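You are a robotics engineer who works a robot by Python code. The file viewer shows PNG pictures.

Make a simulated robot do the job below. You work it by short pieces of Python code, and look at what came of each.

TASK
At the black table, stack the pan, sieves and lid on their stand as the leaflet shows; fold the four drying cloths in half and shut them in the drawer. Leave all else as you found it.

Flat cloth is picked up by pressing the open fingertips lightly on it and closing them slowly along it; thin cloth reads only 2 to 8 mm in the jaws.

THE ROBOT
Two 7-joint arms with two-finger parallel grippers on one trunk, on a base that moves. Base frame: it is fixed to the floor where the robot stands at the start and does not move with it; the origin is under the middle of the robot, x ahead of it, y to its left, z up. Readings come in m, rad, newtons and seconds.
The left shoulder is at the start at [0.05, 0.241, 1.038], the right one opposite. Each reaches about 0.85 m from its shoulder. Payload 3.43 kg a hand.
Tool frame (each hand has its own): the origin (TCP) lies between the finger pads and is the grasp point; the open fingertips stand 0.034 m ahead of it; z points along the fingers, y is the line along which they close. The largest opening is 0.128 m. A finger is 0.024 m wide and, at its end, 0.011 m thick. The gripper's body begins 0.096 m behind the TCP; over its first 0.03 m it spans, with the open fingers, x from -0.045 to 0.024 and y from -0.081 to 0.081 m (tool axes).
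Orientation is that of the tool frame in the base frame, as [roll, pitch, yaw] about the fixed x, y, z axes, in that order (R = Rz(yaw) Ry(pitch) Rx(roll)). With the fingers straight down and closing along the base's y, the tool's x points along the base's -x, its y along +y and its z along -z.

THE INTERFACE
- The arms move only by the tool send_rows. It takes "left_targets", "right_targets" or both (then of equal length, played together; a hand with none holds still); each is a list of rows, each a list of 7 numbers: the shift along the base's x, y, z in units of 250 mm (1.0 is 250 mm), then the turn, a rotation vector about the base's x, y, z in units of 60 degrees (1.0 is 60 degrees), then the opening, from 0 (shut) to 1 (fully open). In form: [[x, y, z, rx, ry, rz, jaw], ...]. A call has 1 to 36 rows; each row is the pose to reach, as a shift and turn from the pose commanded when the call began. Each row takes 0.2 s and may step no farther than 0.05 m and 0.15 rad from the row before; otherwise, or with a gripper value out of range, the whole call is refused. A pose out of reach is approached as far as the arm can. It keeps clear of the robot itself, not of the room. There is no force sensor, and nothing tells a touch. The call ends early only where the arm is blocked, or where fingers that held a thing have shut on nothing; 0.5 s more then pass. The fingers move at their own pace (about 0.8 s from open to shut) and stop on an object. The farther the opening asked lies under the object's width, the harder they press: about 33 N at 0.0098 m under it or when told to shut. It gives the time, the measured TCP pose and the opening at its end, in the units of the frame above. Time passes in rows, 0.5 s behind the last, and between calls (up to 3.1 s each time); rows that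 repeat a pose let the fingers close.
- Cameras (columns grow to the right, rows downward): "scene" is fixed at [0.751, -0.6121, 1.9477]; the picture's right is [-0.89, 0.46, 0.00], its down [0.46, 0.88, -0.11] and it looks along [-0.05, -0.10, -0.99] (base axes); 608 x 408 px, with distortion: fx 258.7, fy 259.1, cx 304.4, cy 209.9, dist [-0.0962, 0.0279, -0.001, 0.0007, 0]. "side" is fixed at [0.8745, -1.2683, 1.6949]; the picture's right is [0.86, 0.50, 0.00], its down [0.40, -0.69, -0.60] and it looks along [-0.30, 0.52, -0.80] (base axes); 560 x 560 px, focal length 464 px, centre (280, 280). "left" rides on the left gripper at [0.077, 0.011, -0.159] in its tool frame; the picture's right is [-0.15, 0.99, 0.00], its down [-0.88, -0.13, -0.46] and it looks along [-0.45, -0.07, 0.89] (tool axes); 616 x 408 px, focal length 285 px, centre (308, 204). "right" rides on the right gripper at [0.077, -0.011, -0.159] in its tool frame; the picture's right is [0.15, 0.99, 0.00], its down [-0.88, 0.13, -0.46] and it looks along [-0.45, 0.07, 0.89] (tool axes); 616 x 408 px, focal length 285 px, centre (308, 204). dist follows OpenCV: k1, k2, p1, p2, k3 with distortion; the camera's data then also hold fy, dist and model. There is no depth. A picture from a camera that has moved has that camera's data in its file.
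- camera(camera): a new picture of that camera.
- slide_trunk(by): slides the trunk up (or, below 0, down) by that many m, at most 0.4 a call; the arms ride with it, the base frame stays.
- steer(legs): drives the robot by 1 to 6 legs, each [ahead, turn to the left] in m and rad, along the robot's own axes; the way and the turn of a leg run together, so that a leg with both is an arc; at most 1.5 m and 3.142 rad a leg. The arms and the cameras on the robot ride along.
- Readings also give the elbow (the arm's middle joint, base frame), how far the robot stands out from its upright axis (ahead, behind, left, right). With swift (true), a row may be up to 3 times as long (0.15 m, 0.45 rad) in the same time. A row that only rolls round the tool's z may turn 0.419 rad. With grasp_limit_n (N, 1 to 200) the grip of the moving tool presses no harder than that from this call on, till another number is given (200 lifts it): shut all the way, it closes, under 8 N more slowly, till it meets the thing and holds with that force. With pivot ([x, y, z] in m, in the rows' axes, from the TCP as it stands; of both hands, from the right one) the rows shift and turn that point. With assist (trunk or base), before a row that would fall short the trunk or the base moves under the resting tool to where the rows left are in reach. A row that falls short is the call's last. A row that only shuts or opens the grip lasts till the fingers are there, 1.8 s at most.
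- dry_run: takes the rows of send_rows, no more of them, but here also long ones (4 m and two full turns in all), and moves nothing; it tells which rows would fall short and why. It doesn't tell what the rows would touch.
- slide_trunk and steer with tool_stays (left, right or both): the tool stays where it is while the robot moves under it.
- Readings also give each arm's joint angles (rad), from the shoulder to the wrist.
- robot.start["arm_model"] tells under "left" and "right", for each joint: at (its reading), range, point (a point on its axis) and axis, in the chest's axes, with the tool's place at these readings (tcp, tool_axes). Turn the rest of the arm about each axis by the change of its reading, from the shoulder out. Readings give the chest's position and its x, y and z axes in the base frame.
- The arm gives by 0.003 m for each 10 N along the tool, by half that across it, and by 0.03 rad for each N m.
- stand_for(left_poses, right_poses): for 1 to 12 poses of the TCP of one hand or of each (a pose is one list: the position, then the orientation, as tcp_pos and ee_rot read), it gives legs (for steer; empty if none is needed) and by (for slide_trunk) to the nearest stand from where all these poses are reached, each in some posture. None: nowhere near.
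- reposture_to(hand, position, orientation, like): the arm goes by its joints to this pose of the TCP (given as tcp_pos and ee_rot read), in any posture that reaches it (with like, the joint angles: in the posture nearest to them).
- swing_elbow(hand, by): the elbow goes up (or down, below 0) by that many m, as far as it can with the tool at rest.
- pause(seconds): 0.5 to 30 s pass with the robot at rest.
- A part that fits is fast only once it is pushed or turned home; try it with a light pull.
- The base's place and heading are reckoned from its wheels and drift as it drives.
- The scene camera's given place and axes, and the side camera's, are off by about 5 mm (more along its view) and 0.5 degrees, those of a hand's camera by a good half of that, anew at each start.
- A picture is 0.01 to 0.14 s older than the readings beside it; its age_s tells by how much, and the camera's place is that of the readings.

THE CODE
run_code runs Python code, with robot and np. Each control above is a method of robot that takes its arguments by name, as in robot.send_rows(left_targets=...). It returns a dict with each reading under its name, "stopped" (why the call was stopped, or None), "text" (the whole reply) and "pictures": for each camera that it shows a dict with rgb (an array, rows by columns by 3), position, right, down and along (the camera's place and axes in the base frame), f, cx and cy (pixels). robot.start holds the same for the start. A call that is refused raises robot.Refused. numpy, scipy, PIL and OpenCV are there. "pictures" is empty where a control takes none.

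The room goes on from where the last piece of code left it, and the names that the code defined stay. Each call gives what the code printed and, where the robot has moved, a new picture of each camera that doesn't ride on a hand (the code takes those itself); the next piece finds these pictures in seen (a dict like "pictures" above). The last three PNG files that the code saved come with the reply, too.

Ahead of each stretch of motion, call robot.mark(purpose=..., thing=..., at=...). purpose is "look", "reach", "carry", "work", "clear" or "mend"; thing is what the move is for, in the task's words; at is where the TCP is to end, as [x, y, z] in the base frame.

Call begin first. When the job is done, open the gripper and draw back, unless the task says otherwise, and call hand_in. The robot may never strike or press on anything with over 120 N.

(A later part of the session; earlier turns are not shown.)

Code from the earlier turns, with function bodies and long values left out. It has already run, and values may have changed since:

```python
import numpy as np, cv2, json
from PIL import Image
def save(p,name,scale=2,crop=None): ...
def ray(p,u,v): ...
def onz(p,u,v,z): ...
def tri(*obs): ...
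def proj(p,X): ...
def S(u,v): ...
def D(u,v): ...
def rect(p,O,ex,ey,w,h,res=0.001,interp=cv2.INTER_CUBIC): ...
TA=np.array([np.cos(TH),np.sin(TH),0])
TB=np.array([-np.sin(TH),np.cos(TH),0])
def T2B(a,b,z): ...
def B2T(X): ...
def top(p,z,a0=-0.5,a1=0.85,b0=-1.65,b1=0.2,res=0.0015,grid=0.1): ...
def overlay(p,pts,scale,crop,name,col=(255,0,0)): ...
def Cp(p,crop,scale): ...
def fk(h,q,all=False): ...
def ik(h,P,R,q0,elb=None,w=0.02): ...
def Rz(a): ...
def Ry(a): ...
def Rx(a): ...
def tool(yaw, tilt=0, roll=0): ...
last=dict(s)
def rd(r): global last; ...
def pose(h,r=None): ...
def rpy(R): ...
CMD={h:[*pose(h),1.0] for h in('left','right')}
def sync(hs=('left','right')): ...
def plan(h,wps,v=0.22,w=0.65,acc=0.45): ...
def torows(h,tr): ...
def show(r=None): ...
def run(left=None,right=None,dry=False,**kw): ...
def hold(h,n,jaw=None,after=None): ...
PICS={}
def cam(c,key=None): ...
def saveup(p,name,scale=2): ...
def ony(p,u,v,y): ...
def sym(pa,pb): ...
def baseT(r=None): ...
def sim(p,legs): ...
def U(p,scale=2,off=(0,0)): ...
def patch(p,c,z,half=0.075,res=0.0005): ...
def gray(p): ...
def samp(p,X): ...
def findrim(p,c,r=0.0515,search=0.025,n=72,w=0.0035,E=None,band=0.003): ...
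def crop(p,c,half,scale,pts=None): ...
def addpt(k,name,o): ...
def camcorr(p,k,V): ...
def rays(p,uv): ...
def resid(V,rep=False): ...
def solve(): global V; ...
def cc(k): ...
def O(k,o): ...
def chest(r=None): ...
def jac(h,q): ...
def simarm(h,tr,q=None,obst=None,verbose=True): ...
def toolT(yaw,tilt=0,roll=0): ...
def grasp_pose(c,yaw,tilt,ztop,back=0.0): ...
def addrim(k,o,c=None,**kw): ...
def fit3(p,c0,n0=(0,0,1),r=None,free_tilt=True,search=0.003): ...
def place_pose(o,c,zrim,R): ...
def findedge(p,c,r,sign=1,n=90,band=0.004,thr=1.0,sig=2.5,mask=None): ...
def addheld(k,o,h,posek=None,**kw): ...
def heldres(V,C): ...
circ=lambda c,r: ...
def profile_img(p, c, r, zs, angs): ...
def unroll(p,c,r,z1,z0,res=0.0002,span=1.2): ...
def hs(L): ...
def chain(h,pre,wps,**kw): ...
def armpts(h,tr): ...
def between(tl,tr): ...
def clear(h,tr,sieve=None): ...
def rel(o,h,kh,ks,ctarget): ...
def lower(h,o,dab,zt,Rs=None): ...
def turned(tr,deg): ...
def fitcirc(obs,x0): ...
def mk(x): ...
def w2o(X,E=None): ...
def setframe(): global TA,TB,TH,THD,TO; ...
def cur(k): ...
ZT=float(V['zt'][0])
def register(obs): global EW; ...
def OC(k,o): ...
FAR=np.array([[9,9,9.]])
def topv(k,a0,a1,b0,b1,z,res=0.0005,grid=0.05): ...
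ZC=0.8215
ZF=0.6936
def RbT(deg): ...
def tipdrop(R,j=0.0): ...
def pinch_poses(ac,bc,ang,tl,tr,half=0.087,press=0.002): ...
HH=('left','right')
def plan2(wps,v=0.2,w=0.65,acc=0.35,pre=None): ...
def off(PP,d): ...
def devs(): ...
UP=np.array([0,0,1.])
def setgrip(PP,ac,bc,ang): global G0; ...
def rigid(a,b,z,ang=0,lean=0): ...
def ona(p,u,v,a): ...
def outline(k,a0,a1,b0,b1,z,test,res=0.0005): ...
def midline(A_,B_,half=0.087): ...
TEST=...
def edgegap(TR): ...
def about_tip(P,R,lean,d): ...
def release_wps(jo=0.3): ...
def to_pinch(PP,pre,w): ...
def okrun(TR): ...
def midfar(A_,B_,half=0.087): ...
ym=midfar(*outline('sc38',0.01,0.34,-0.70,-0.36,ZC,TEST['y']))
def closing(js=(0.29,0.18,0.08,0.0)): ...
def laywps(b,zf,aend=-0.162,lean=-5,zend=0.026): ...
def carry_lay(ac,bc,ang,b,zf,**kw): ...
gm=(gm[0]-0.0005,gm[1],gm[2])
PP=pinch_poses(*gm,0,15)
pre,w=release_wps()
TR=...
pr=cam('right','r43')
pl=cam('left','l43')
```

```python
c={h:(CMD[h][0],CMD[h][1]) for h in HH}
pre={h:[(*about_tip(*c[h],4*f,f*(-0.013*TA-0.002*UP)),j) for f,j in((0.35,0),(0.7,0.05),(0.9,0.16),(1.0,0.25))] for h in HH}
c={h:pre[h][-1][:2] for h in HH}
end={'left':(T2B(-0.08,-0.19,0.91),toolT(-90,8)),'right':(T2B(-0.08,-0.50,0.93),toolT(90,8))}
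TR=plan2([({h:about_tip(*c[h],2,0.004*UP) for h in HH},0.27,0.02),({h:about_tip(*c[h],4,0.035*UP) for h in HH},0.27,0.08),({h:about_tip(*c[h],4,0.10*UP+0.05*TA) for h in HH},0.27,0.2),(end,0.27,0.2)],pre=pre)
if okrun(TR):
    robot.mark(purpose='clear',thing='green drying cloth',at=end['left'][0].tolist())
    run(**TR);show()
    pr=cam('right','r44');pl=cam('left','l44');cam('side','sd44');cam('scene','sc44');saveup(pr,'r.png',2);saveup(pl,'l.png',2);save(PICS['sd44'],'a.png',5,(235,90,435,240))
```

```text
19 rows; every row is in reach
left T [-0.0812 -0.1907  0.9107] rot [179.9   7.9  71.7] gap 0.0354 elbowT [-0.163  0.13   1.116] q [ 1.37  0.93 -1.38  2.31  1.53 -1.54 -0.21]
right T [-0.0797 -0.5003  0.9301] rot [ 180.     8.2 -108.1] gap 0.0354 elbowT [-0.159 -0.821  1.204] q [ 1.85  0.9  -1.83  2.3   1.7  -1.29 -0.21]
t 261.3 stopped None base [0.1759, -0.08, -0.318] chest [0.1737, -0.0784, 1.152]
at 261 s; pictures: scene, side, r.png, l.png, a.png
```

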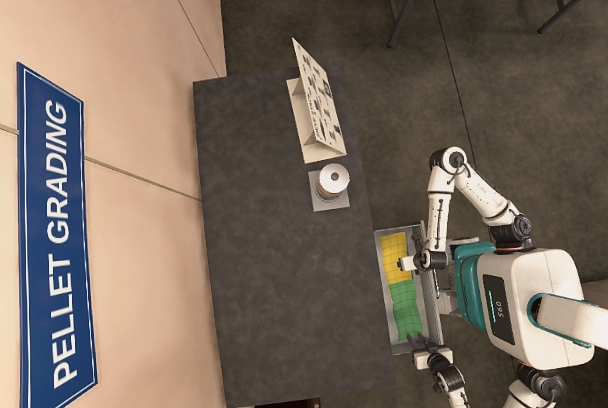

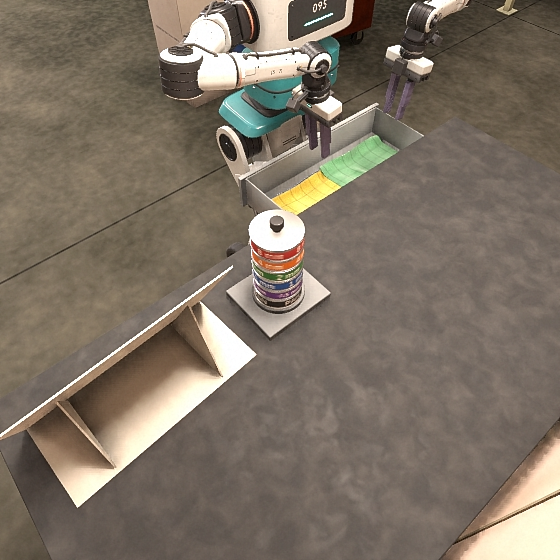

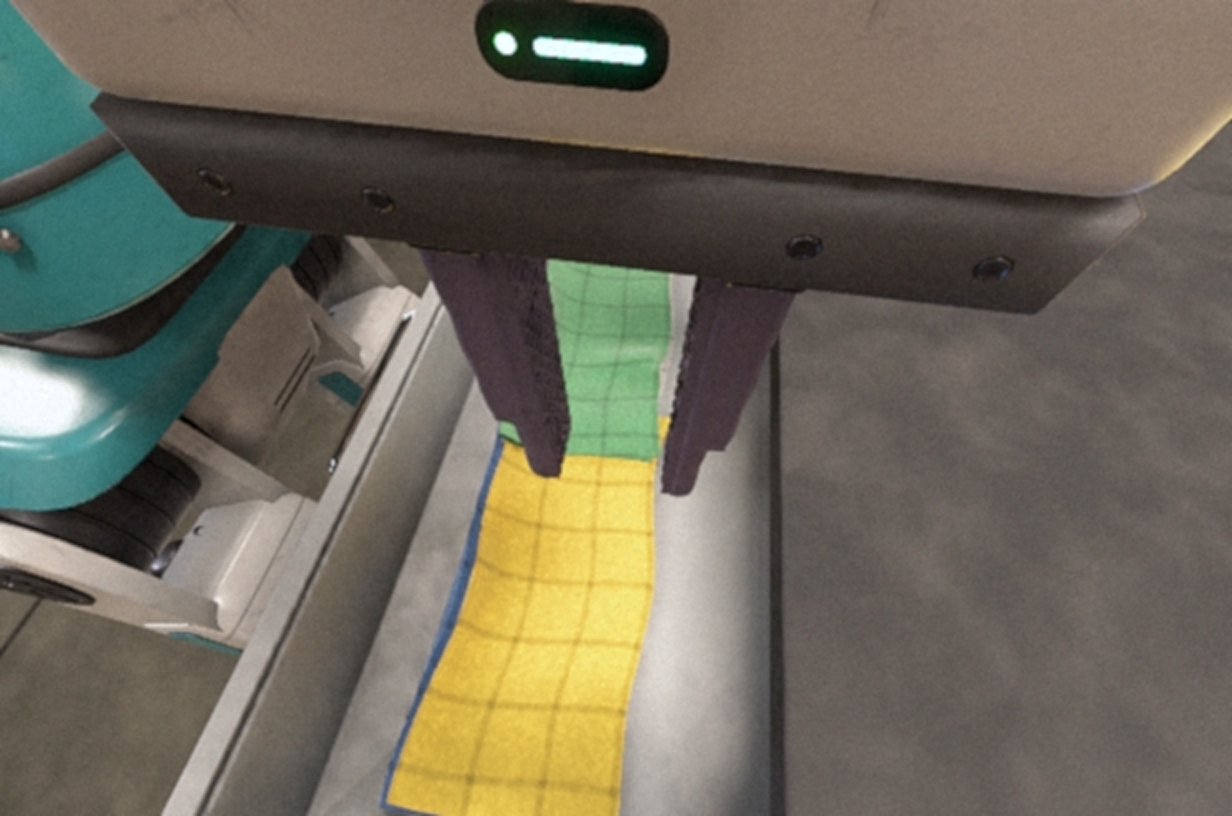

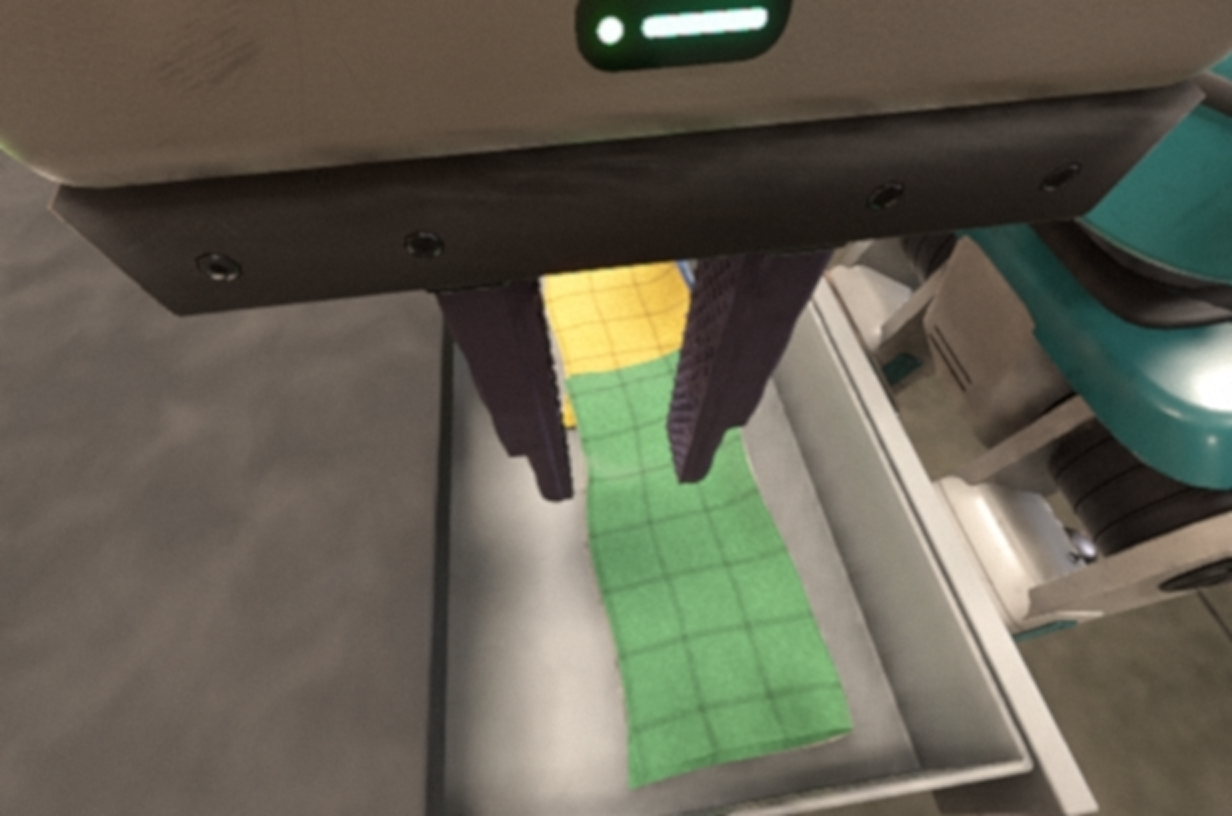

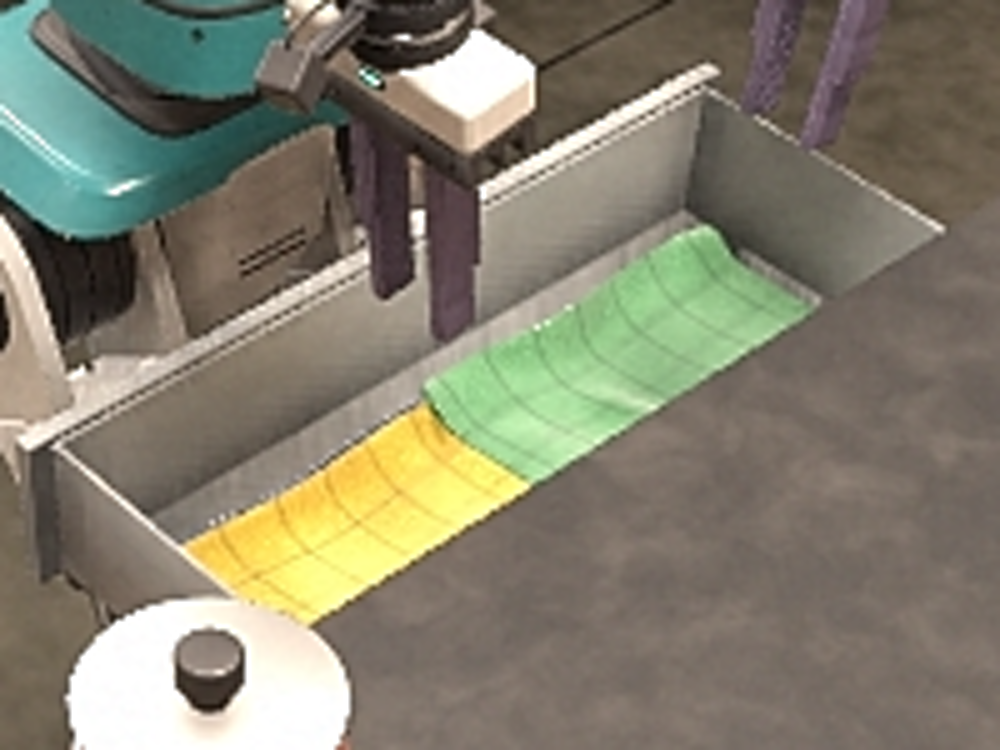

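```python
def foldedge(k,col,b0,b1,z):
    A_,B_=outline(k,-0.225,-0.09,b0,b1,z,TEST[col]);return np.mean([A_[B_==c].min() for c in np.unique(B_)])
for col,kh,bs in(('g','l44',(-0.13,-0.17,-0.21,-0.25)),('y','r44',(-0.43,-0.47,-0.51,-0.54))):
    for b in bs:
        zs=np.array([0.70,0.715,0.73]);o=[]
        for k in('sd44',kh):
            o.append(np.polyfit(zs,[foldedge(k,col,b-.012,b+.012,z) for z in zs],1))
        z=(o[1][1]-o[0][1])/(o[0][0]-o[1][0]);print(col,b,'fold edge height %.4f a %.4f'%(z-ZF,np.polyval(o[0],z)))
Image.fromarray(np.vstack([topv(k,-0.26,0.02,-0.68,-0.05,ZF+.01,0.0006) for k in('sc44','l44','r44')])).save('a.png')
```

```text
g -0.13 fold edge height 0.0155 a -0.1926
g -0.17 fold edge height 0.0242 a -0.1874
g -0.21 fold edge height 0.0242 a -0.1848
g -0.25 fold edge height 0.0278 a -0.1778
y -0.43 fold edge height 0.0182 a -0.1777
y -0.47 fold edge height 0.0207 a -0.1731
y -0.51 fold edge height 0.0205 a -0.1714
y -0.54 fold edge height 0.0179 a -0.1750
at 261 s; pictures: a.png
```

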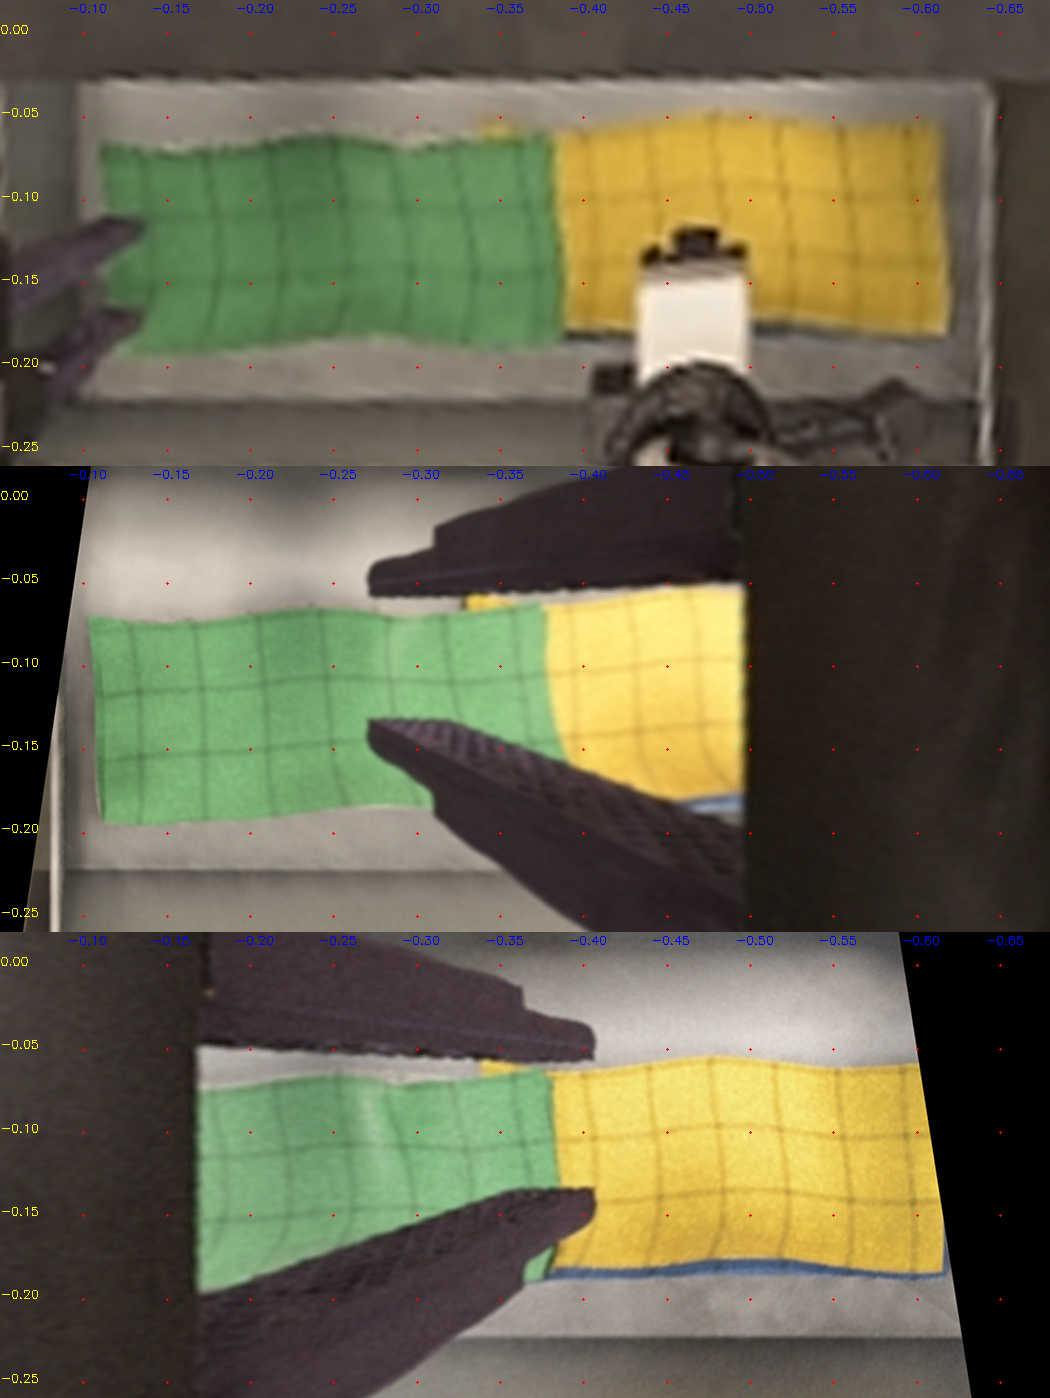

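```python
robot.mark(purpose='reach',thing='drawer',at=T2B(-0.285,-0.24,0.75).tolist())
rd(robot.steer(legs=[[-0.335,0.0]]));sync();show();print(baseT())
pr=cam('right','r45');pl=cam('left','l45');cam('side','sd45');cam('scene','sc45')
dr=[np.array([T2B(-0.239,-0.072,0.789),T2B(-0.239,-0.658,0.789)]),np.array([T2B(-0.286,-0.29,0.7245),T2B(-0.286,-0.435,0.7245)]),np.array([T2B(0.002,0,ZT),T2B(0.002,-0.7,ZT)])]
overlay(cur('l45'),dr,2,(0,0,616,408),'l.png');overlay(cur('r45'),dr,2,(0,0,616,408),'r.png')
```

```text
left T [-0.416  -0.1866  0.9105] rot [179.9   7.9  72.1] gap 0.0354 elbowT [-0.5    0.133  1.116] q [ 1.37  0.94 -1.38  2.31  1.53 -1.54 -0.21]
right T [-0.4127 -0.4963  0.9299] rot [-180.     8.2 -107.8] gap 0.0354 elbowT [-0.491 -0.818  1.204] q [ 1.85  0.9  -1.83  2.3   1.7  -1.29 -0.21]
t 263.6 stopped None base [-0.1423, 0.0288, -0.31] chest [-0.143, 0.0272, 1.152]
[-0.7433 -0.3453  0.0061]
at 264 s; pictures: scene, side, l.png, r.png
```

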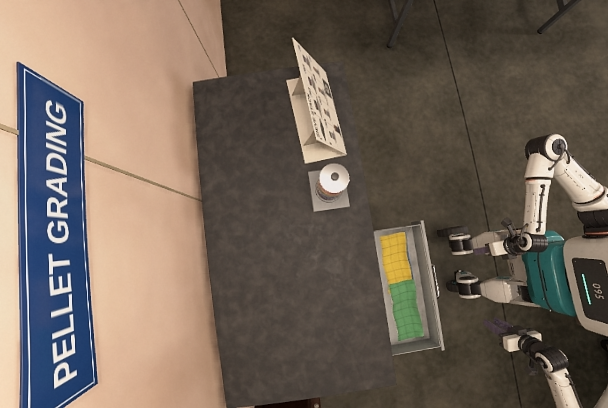

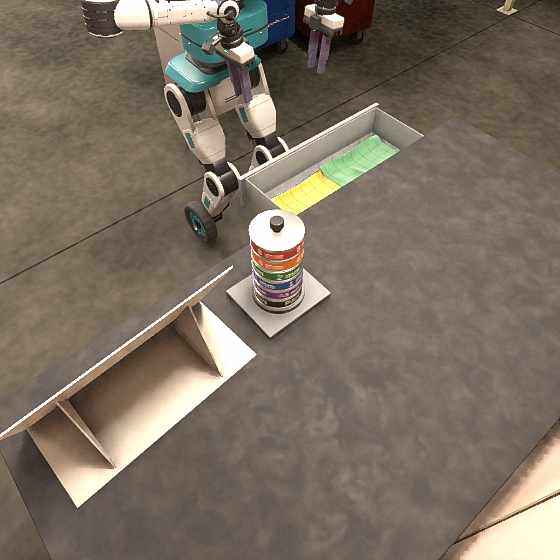

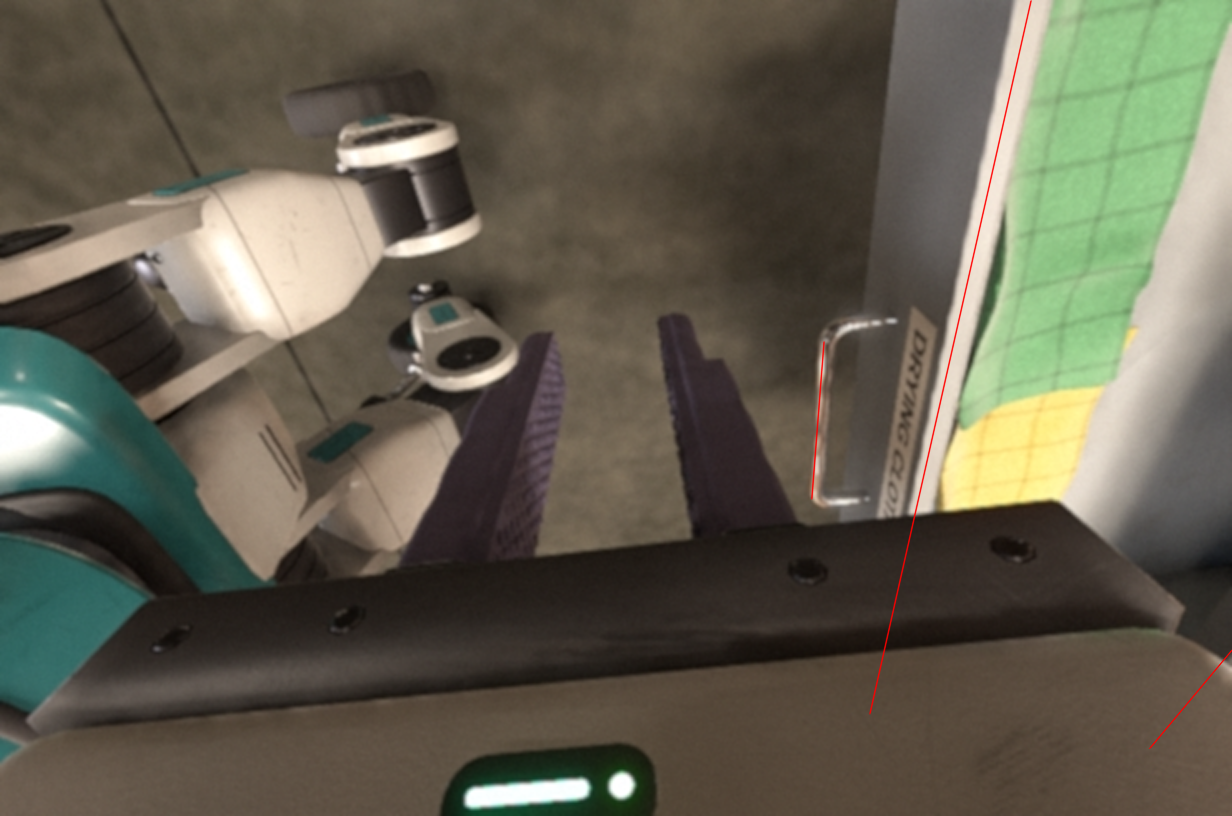

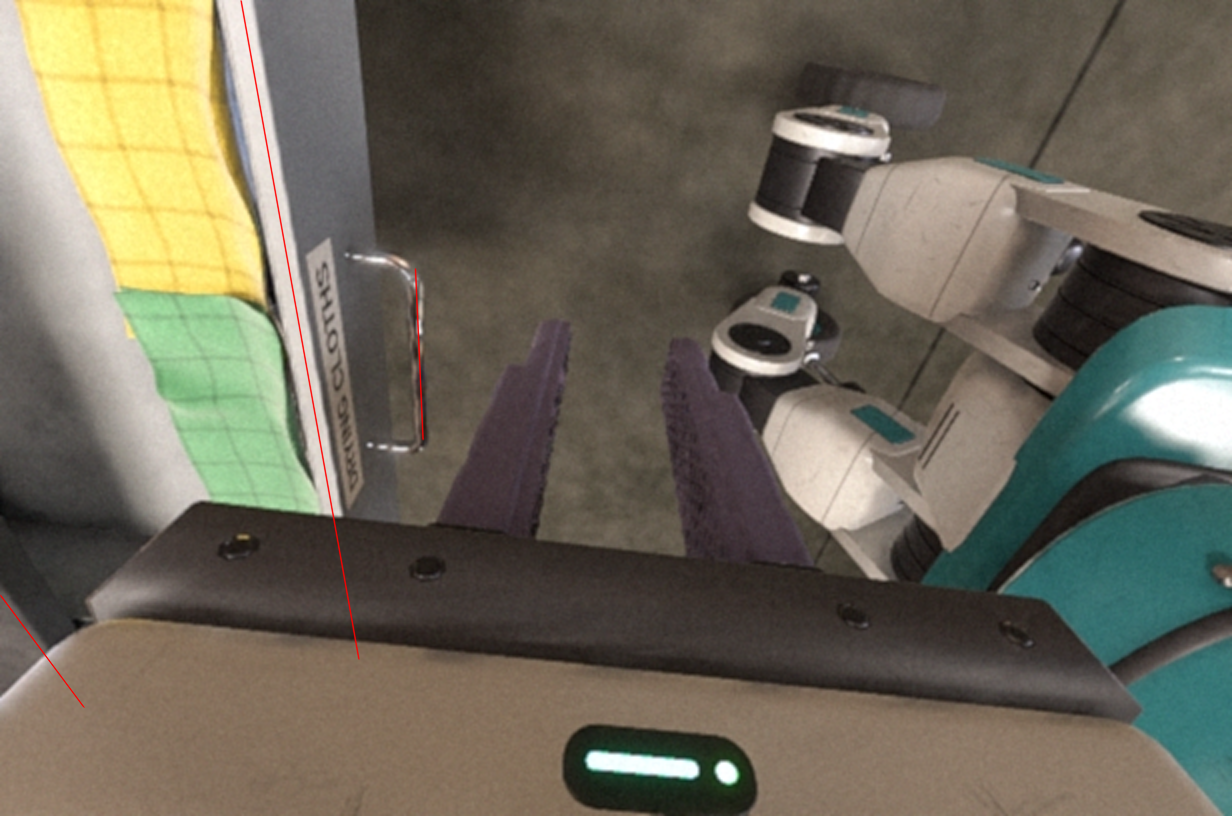

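```python
Rh=toolT(0,60,90);zp=0.745;bp=-0.235
tl_=plan('left',[(T2B(-0.335,-0.22,0.80),toolT(0,42,90),0.1,0.2),(T2B(-0.30,bp,zp),Rh,0.0,0.1),(T2B(-0.275,bp,zp),Rh,0.0,0.04),(T2B(-0.055,bp,zp),Rh,0.0,0.1),(T2B(-0.026,bp,zp),Rh,0.0,0.025)],acc=0.25)
simarm('left',tl_,obst=FAR);between(tl_,hold('right',1))
for P_,R_,j in tl_[:14]: print(np.round(B2T(P_+R_@[0,j*.064+.011,.034]),3),end=' ')
n=len(tl_);idx=np.unique(np.linspace(0,n-1,min(n,36)).round().astype(int));t=robot.dry_run(left_targets=torows('left',[tl_[i] for i in idx]))['text'];print(n,t)
```

```text
left 36 rows; arm clr 14.529 hand clr 14.710 err 0.0000 q [ 1.13  0.21 -1.83  0.94  0.04 -0.71  0.22] elbowT [-0.419 -0.058  1.016] lim margin 0.61
arm-arm min 0.193 at row 24 of 36
[-0.386 -0.192  0.875] [-0.38  -0.193  0.871] [-0.371 -0.195  0.863] [-0.359 -0.199  0.852] [-0.345 -0.203  0.838] [-0.331 -0.208  0.824] [-0.318 -0.213  0.809] [-0.306 -0.217  0.795] [-0.299 -0.22   0.785] [-0.293 -0.223  0.777] [-0.289 -0.225  0.768] [-0.286 -0.227  0.759] [-0.281 -0.23   0.749] [-0.273 -0.233  0.74 ] 36 every row is in reach
at 264 s; pictures: scene, side
```

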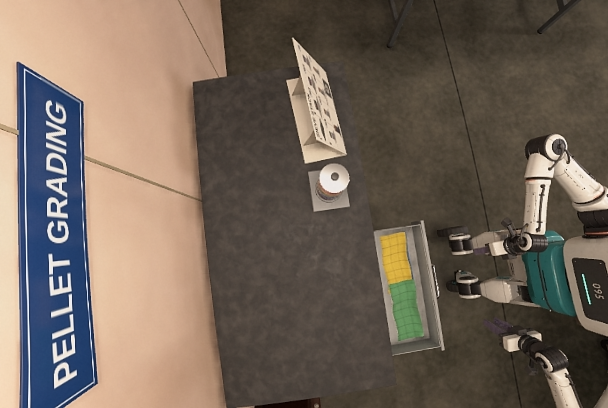

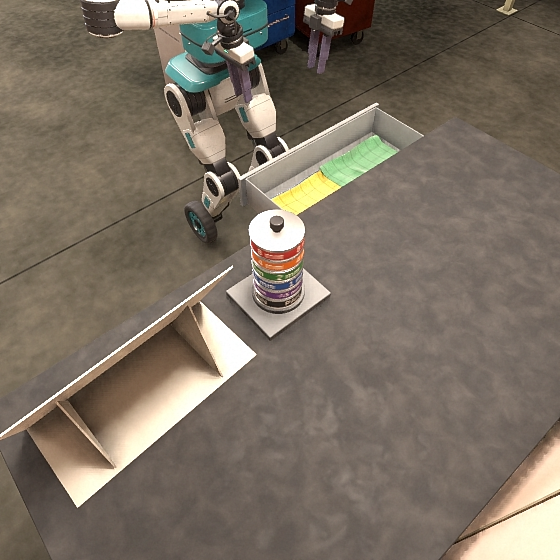

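```python
robot.mark(purpose='work',thing='drawer',at=tl_[-1][0].tolist())
run(left=tl_);show();devs()
pl=cam('left','l46');pr=cam('right','r46');cam('scene','sc46')
dr=[np.array([T2B(-0.0325,-0.29,0.7245),T2B(-0.0325,-0.435,0.7245)]),np.array([T2B(0.002,-0.05,ZT),T2B(0.002,-0.7,ZT)])]
overlay(cur('l46'),dr,2,(0,0,616,408),'l.png');overlay(cur('r46'),dr,2,(0,0,616,408),'r.png')
Image.fromarray(np.hstack([cv2.resize(PICS[k]['rgb'][250:330,360:410],None,fx=10,fy=10,interpolation=cv2.INTER_CUBIC) for k in('sc0','sc46')])).save('a.png')
```

```text
left T [-0.0276 -0.2346  0.7454] rot [120.1   0.   71.9] gap 0.0 elbowT [-0.422 -0.057  1.015] q [ 1.12  0.22 -1.81  0.94  0.04 -0.71  0.2 ]
right T [-0.4138 -0.4962  0.9301] rot [-180.     8.2 -107.8] gap 0.0354 elbowT [-0.491 -0.818  1.204] q [ 1.85  0.9  -1.83  2.3   1.7  -1.29 -0.21]
t 271.1 stopped None base [-0.1429, 0.0282, -0.315] chest [-0.1442, 0.0276, 1.1518]
left dev mm [-1.6  0.4  0.4] gap 0.0
right dev mm [-1.1  0.2  0.2] gap 0.0354
at 271 s; pictures: scene, side, l.png, r.png, a.png
```

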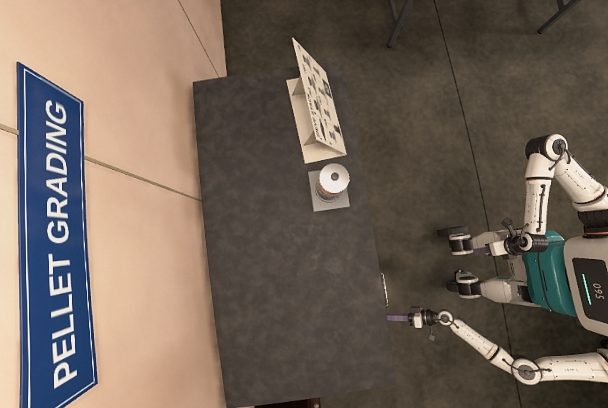

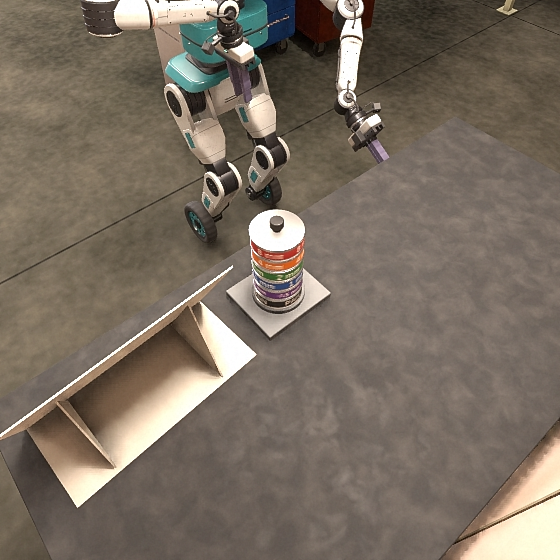

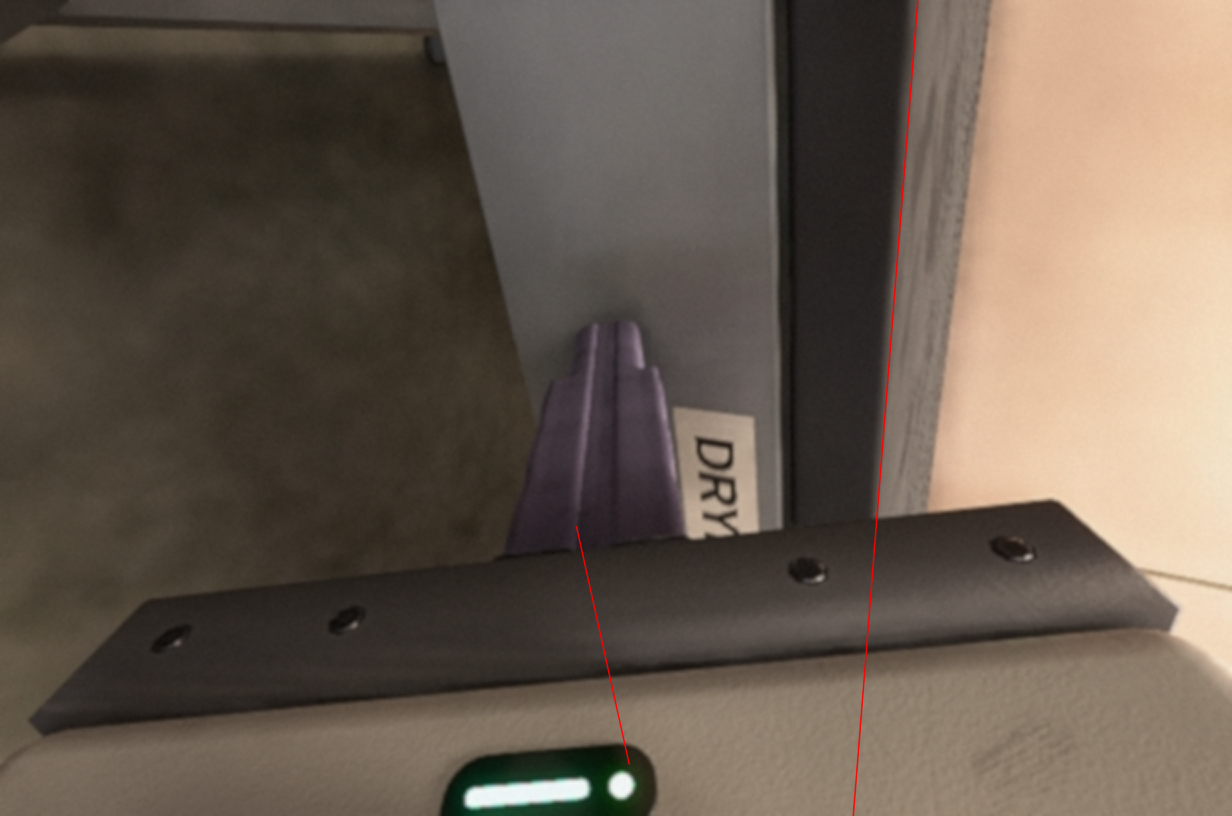

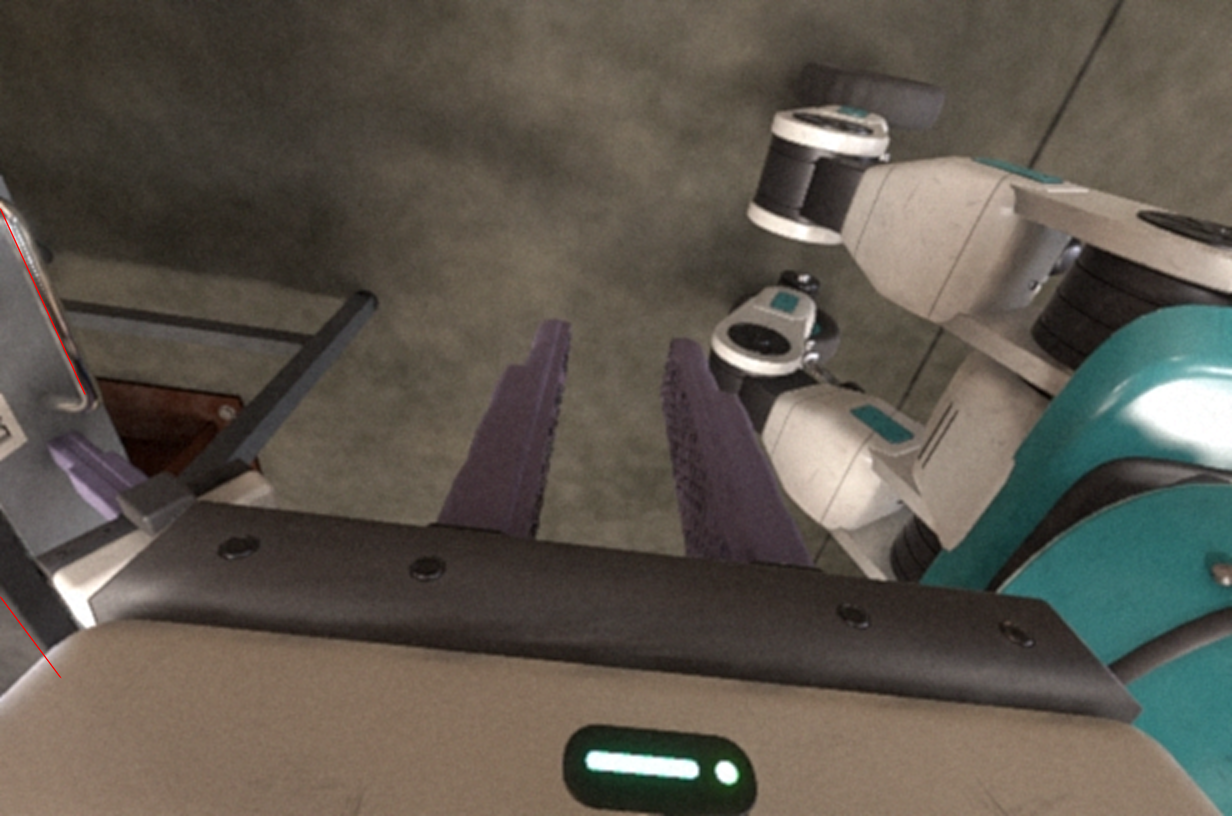

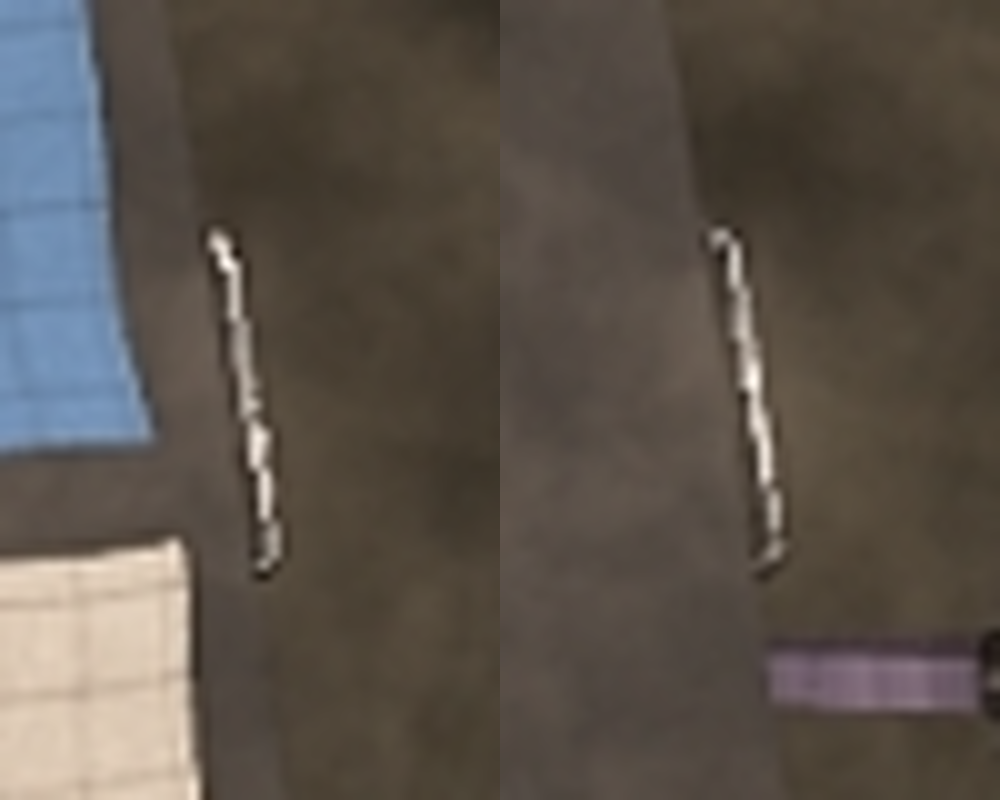

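```python
for h in ('left','right'):
    print(h, B2T(CMD[h][0]), CMD[h][2])
print(TA,TB)
r1=robot.camera(camera='left'); r2=robot.camera(camera='side'); r3=robot.camera(camera='right')
from PIL import Image
Image.fromarray(r1['pictures']['left']['rgb']).resize((1232,816),Image.LANCZOS).save('l_now.png')
Image.fromarray(r2['pictures']['side']['rgb']).resize((1120,1120),Image.LANCZOS).save('s_now.png')
Image.fromarray(r3['pictures']['right']['rgb']).resize((1232,816),Image.LANCZOS).save('r_now.png')
print(r1['text'])
```

```text
left [-0.026 -0.235  0.745] 0.0
right [-0.4127 -0.4963  0.9299] 0.27
[ 0.9505 -0.3108  0.    ] [0.3108 0.9505 0.    ]
taken
at 271 s; pictures: l_now.png, s_now.png, r_now.png
```

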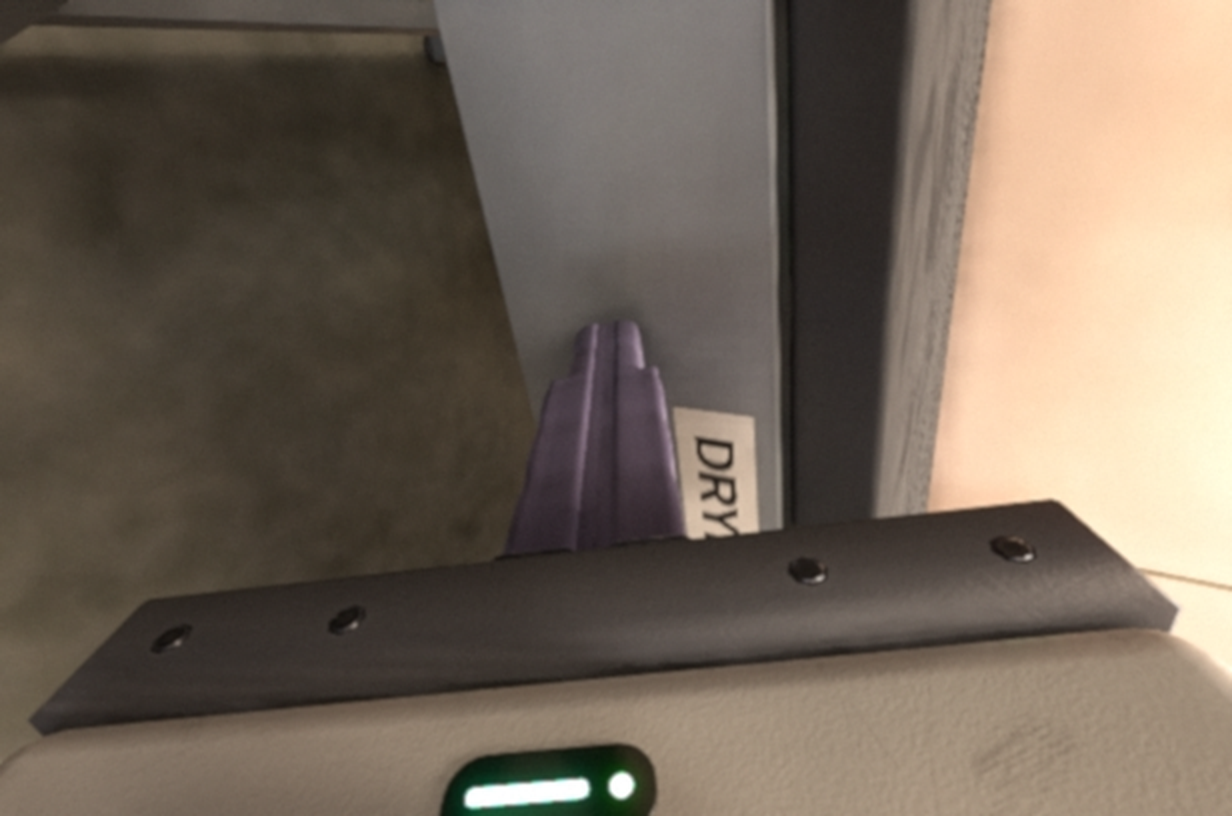

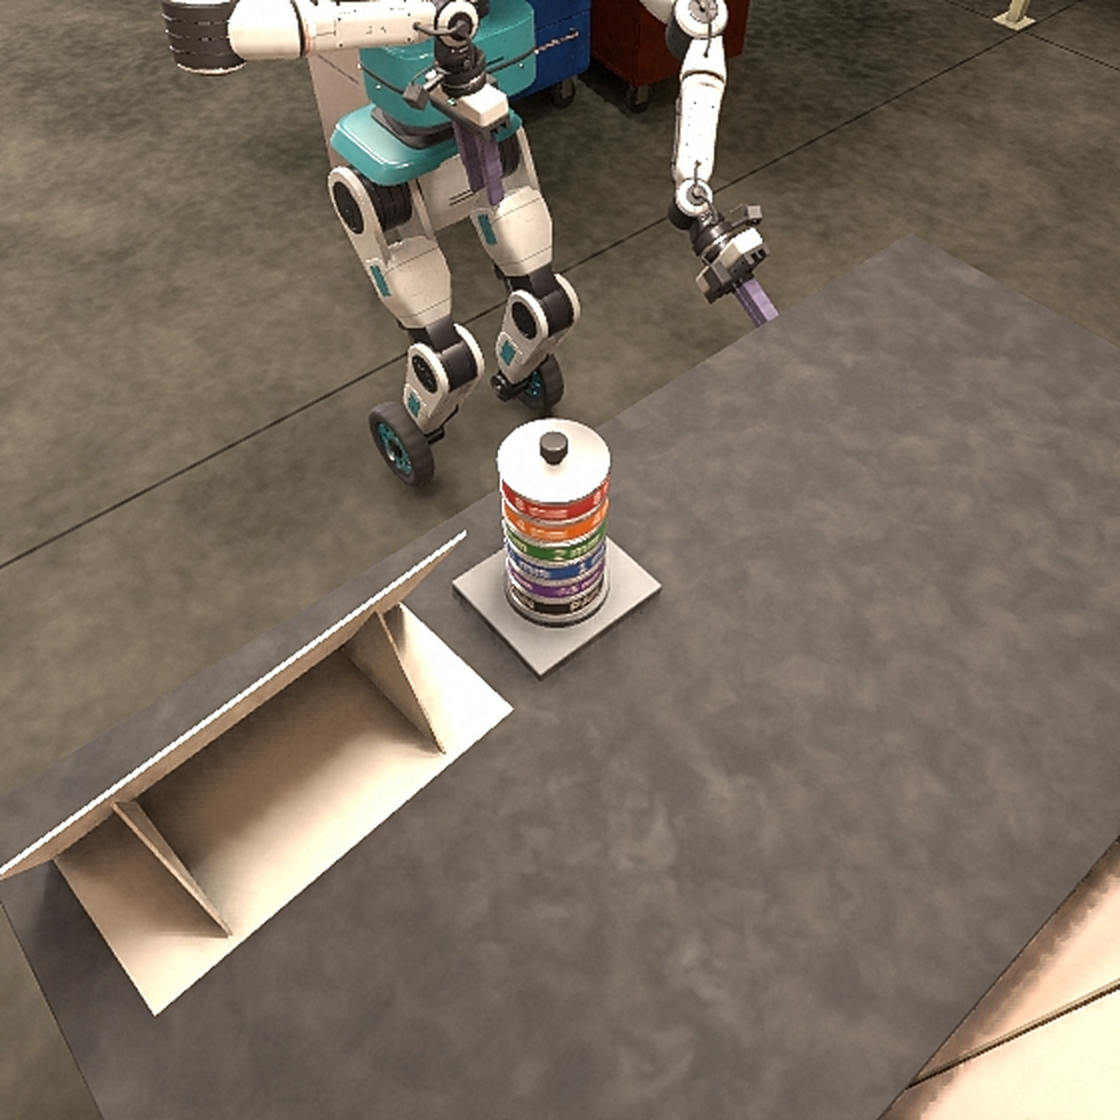

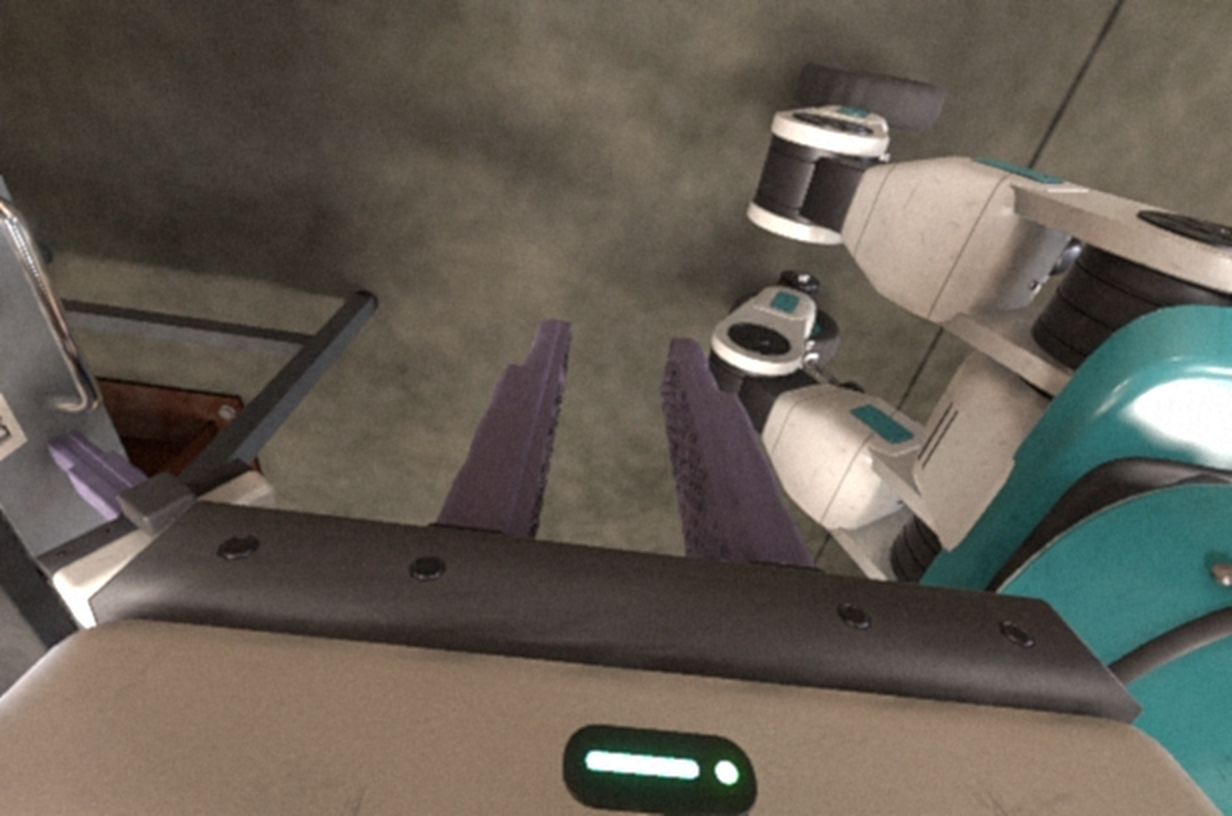

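```python
tgt=T2B(-0.0225,-0.235,0.745)
robot.mark(purpose='work',thing='drawer',at=[float(x) for x in tgt])
tl=plan('left',[(tgt,Rh,0.0,0.012)])
print(len(tl))
r=run(left=tl)
devs(); show()
```

```text
2
left dev mm [-2.6  0.4  0.4] gap 0.0
right dev mm [-1.3  0.2  0.3] gap 0.0354
left T [-0.0251 -0.2346  0.7454] rot [120.1   0.1  71.9] gap 0.0 elbowT [-0.421 -0.06   1.015] q [ 1.12  0.21 -1.81  0.92  0.04 -0.7   0.2 ]
right T [-0.414  -0.4961  0.9302] rot [-180.     8.2 -107.8] gap 0.0354 elbowT [-0.491 -0.818  1.204] q [ 1.85  0.9  -1.83  2.3   1.7  -1.29 -0.21]
t 271.7 stopped None base [-0.1429, 0.0282, -0.315] chest [-0.1444, 0.0277, 1.1518]
at 272 s; pictures: scene, side
```

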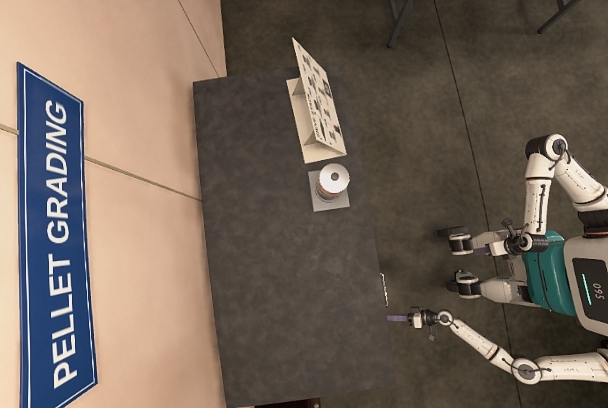

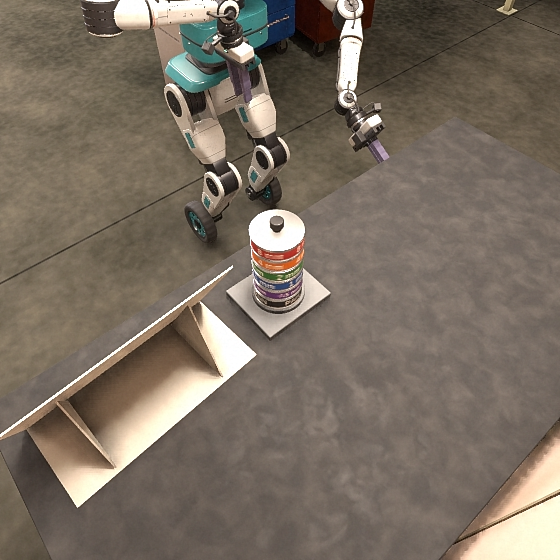

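```python
import cv2
a=robot.start['pictures']['scene']['rgb']
bs=[robot.camera(camera='scene')['pictures']['scene']['rgb'].astype(float) for _ in range(4)]
b=np.mean(bs,axis=0)
def crop(im): return cv2.resize(np.clip(im[262:318,368:402],0,255).astype(np.uint8),None,fx=14,fy=14,interpolation=cv2.INTER_CUBIC)
Image.fromarray(np.hstack([crop(a),crop(b)])).save('cmp.png')
for nm,im in (('start',a.astype(float)),('now',b)):
    g=im.mean(2)
    print(nm)
    for row in (280,286,292,298):
        print(row,np.round(g[row,378:392]).astype(int))
l2=robot.camera(camera='left')['pictures']['left']['rgb']
l1=r1['pictures']['left']['rgb']
def c2(im): return cv2.resize(im[60:260,350:500],None,fx=4,fy=4,interpolation=cv2.INTER_CUBIC)
Image.fromarray(np.hstack([c2(l1),c2(l2)])).save('cmp2.png')
for nm,im in (('before',l1),('after',l2)):
    print(nm,np.round(im[150:170,380:402].mean((0,2))).astype(int))
```

```text
start
280 [ 88  89  88  72  72 189  73  71  72  69  68  67  64  61]
286 [ 89  92  92  89  63 110 159  78  70  73  68  66  63  63]
292 [ 82  82  84  86  84  77  84 171  81  69  76  76  72  70]
298 [ 79  76  77  81  83  82  65  69 219  98  71  74  73  71]
now
280 [ 88  88  88  67  90 179  64  72  75  72  71  69  67  66]
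286 [ 89  91  91  89  73  75 135  88  72  79  77  75  73  73]
292 [ 80  80  82  84  85  80  91 215 150  73  83  83  81  80]
298 [ 79  76  78  80  82  83  68  59 228 129  74  79  79  77]
before [104 104 104 104 103 104 109 111  98  72  48  39  38  39  36  29  24  27  34  38  40  41]
after [101 100  99  98  96  97 101 101  87  61  38  29  31  31  28  25  27  34  38  40  40  41]
at 272 s; pictures: cmp.png, cmp2.png
```

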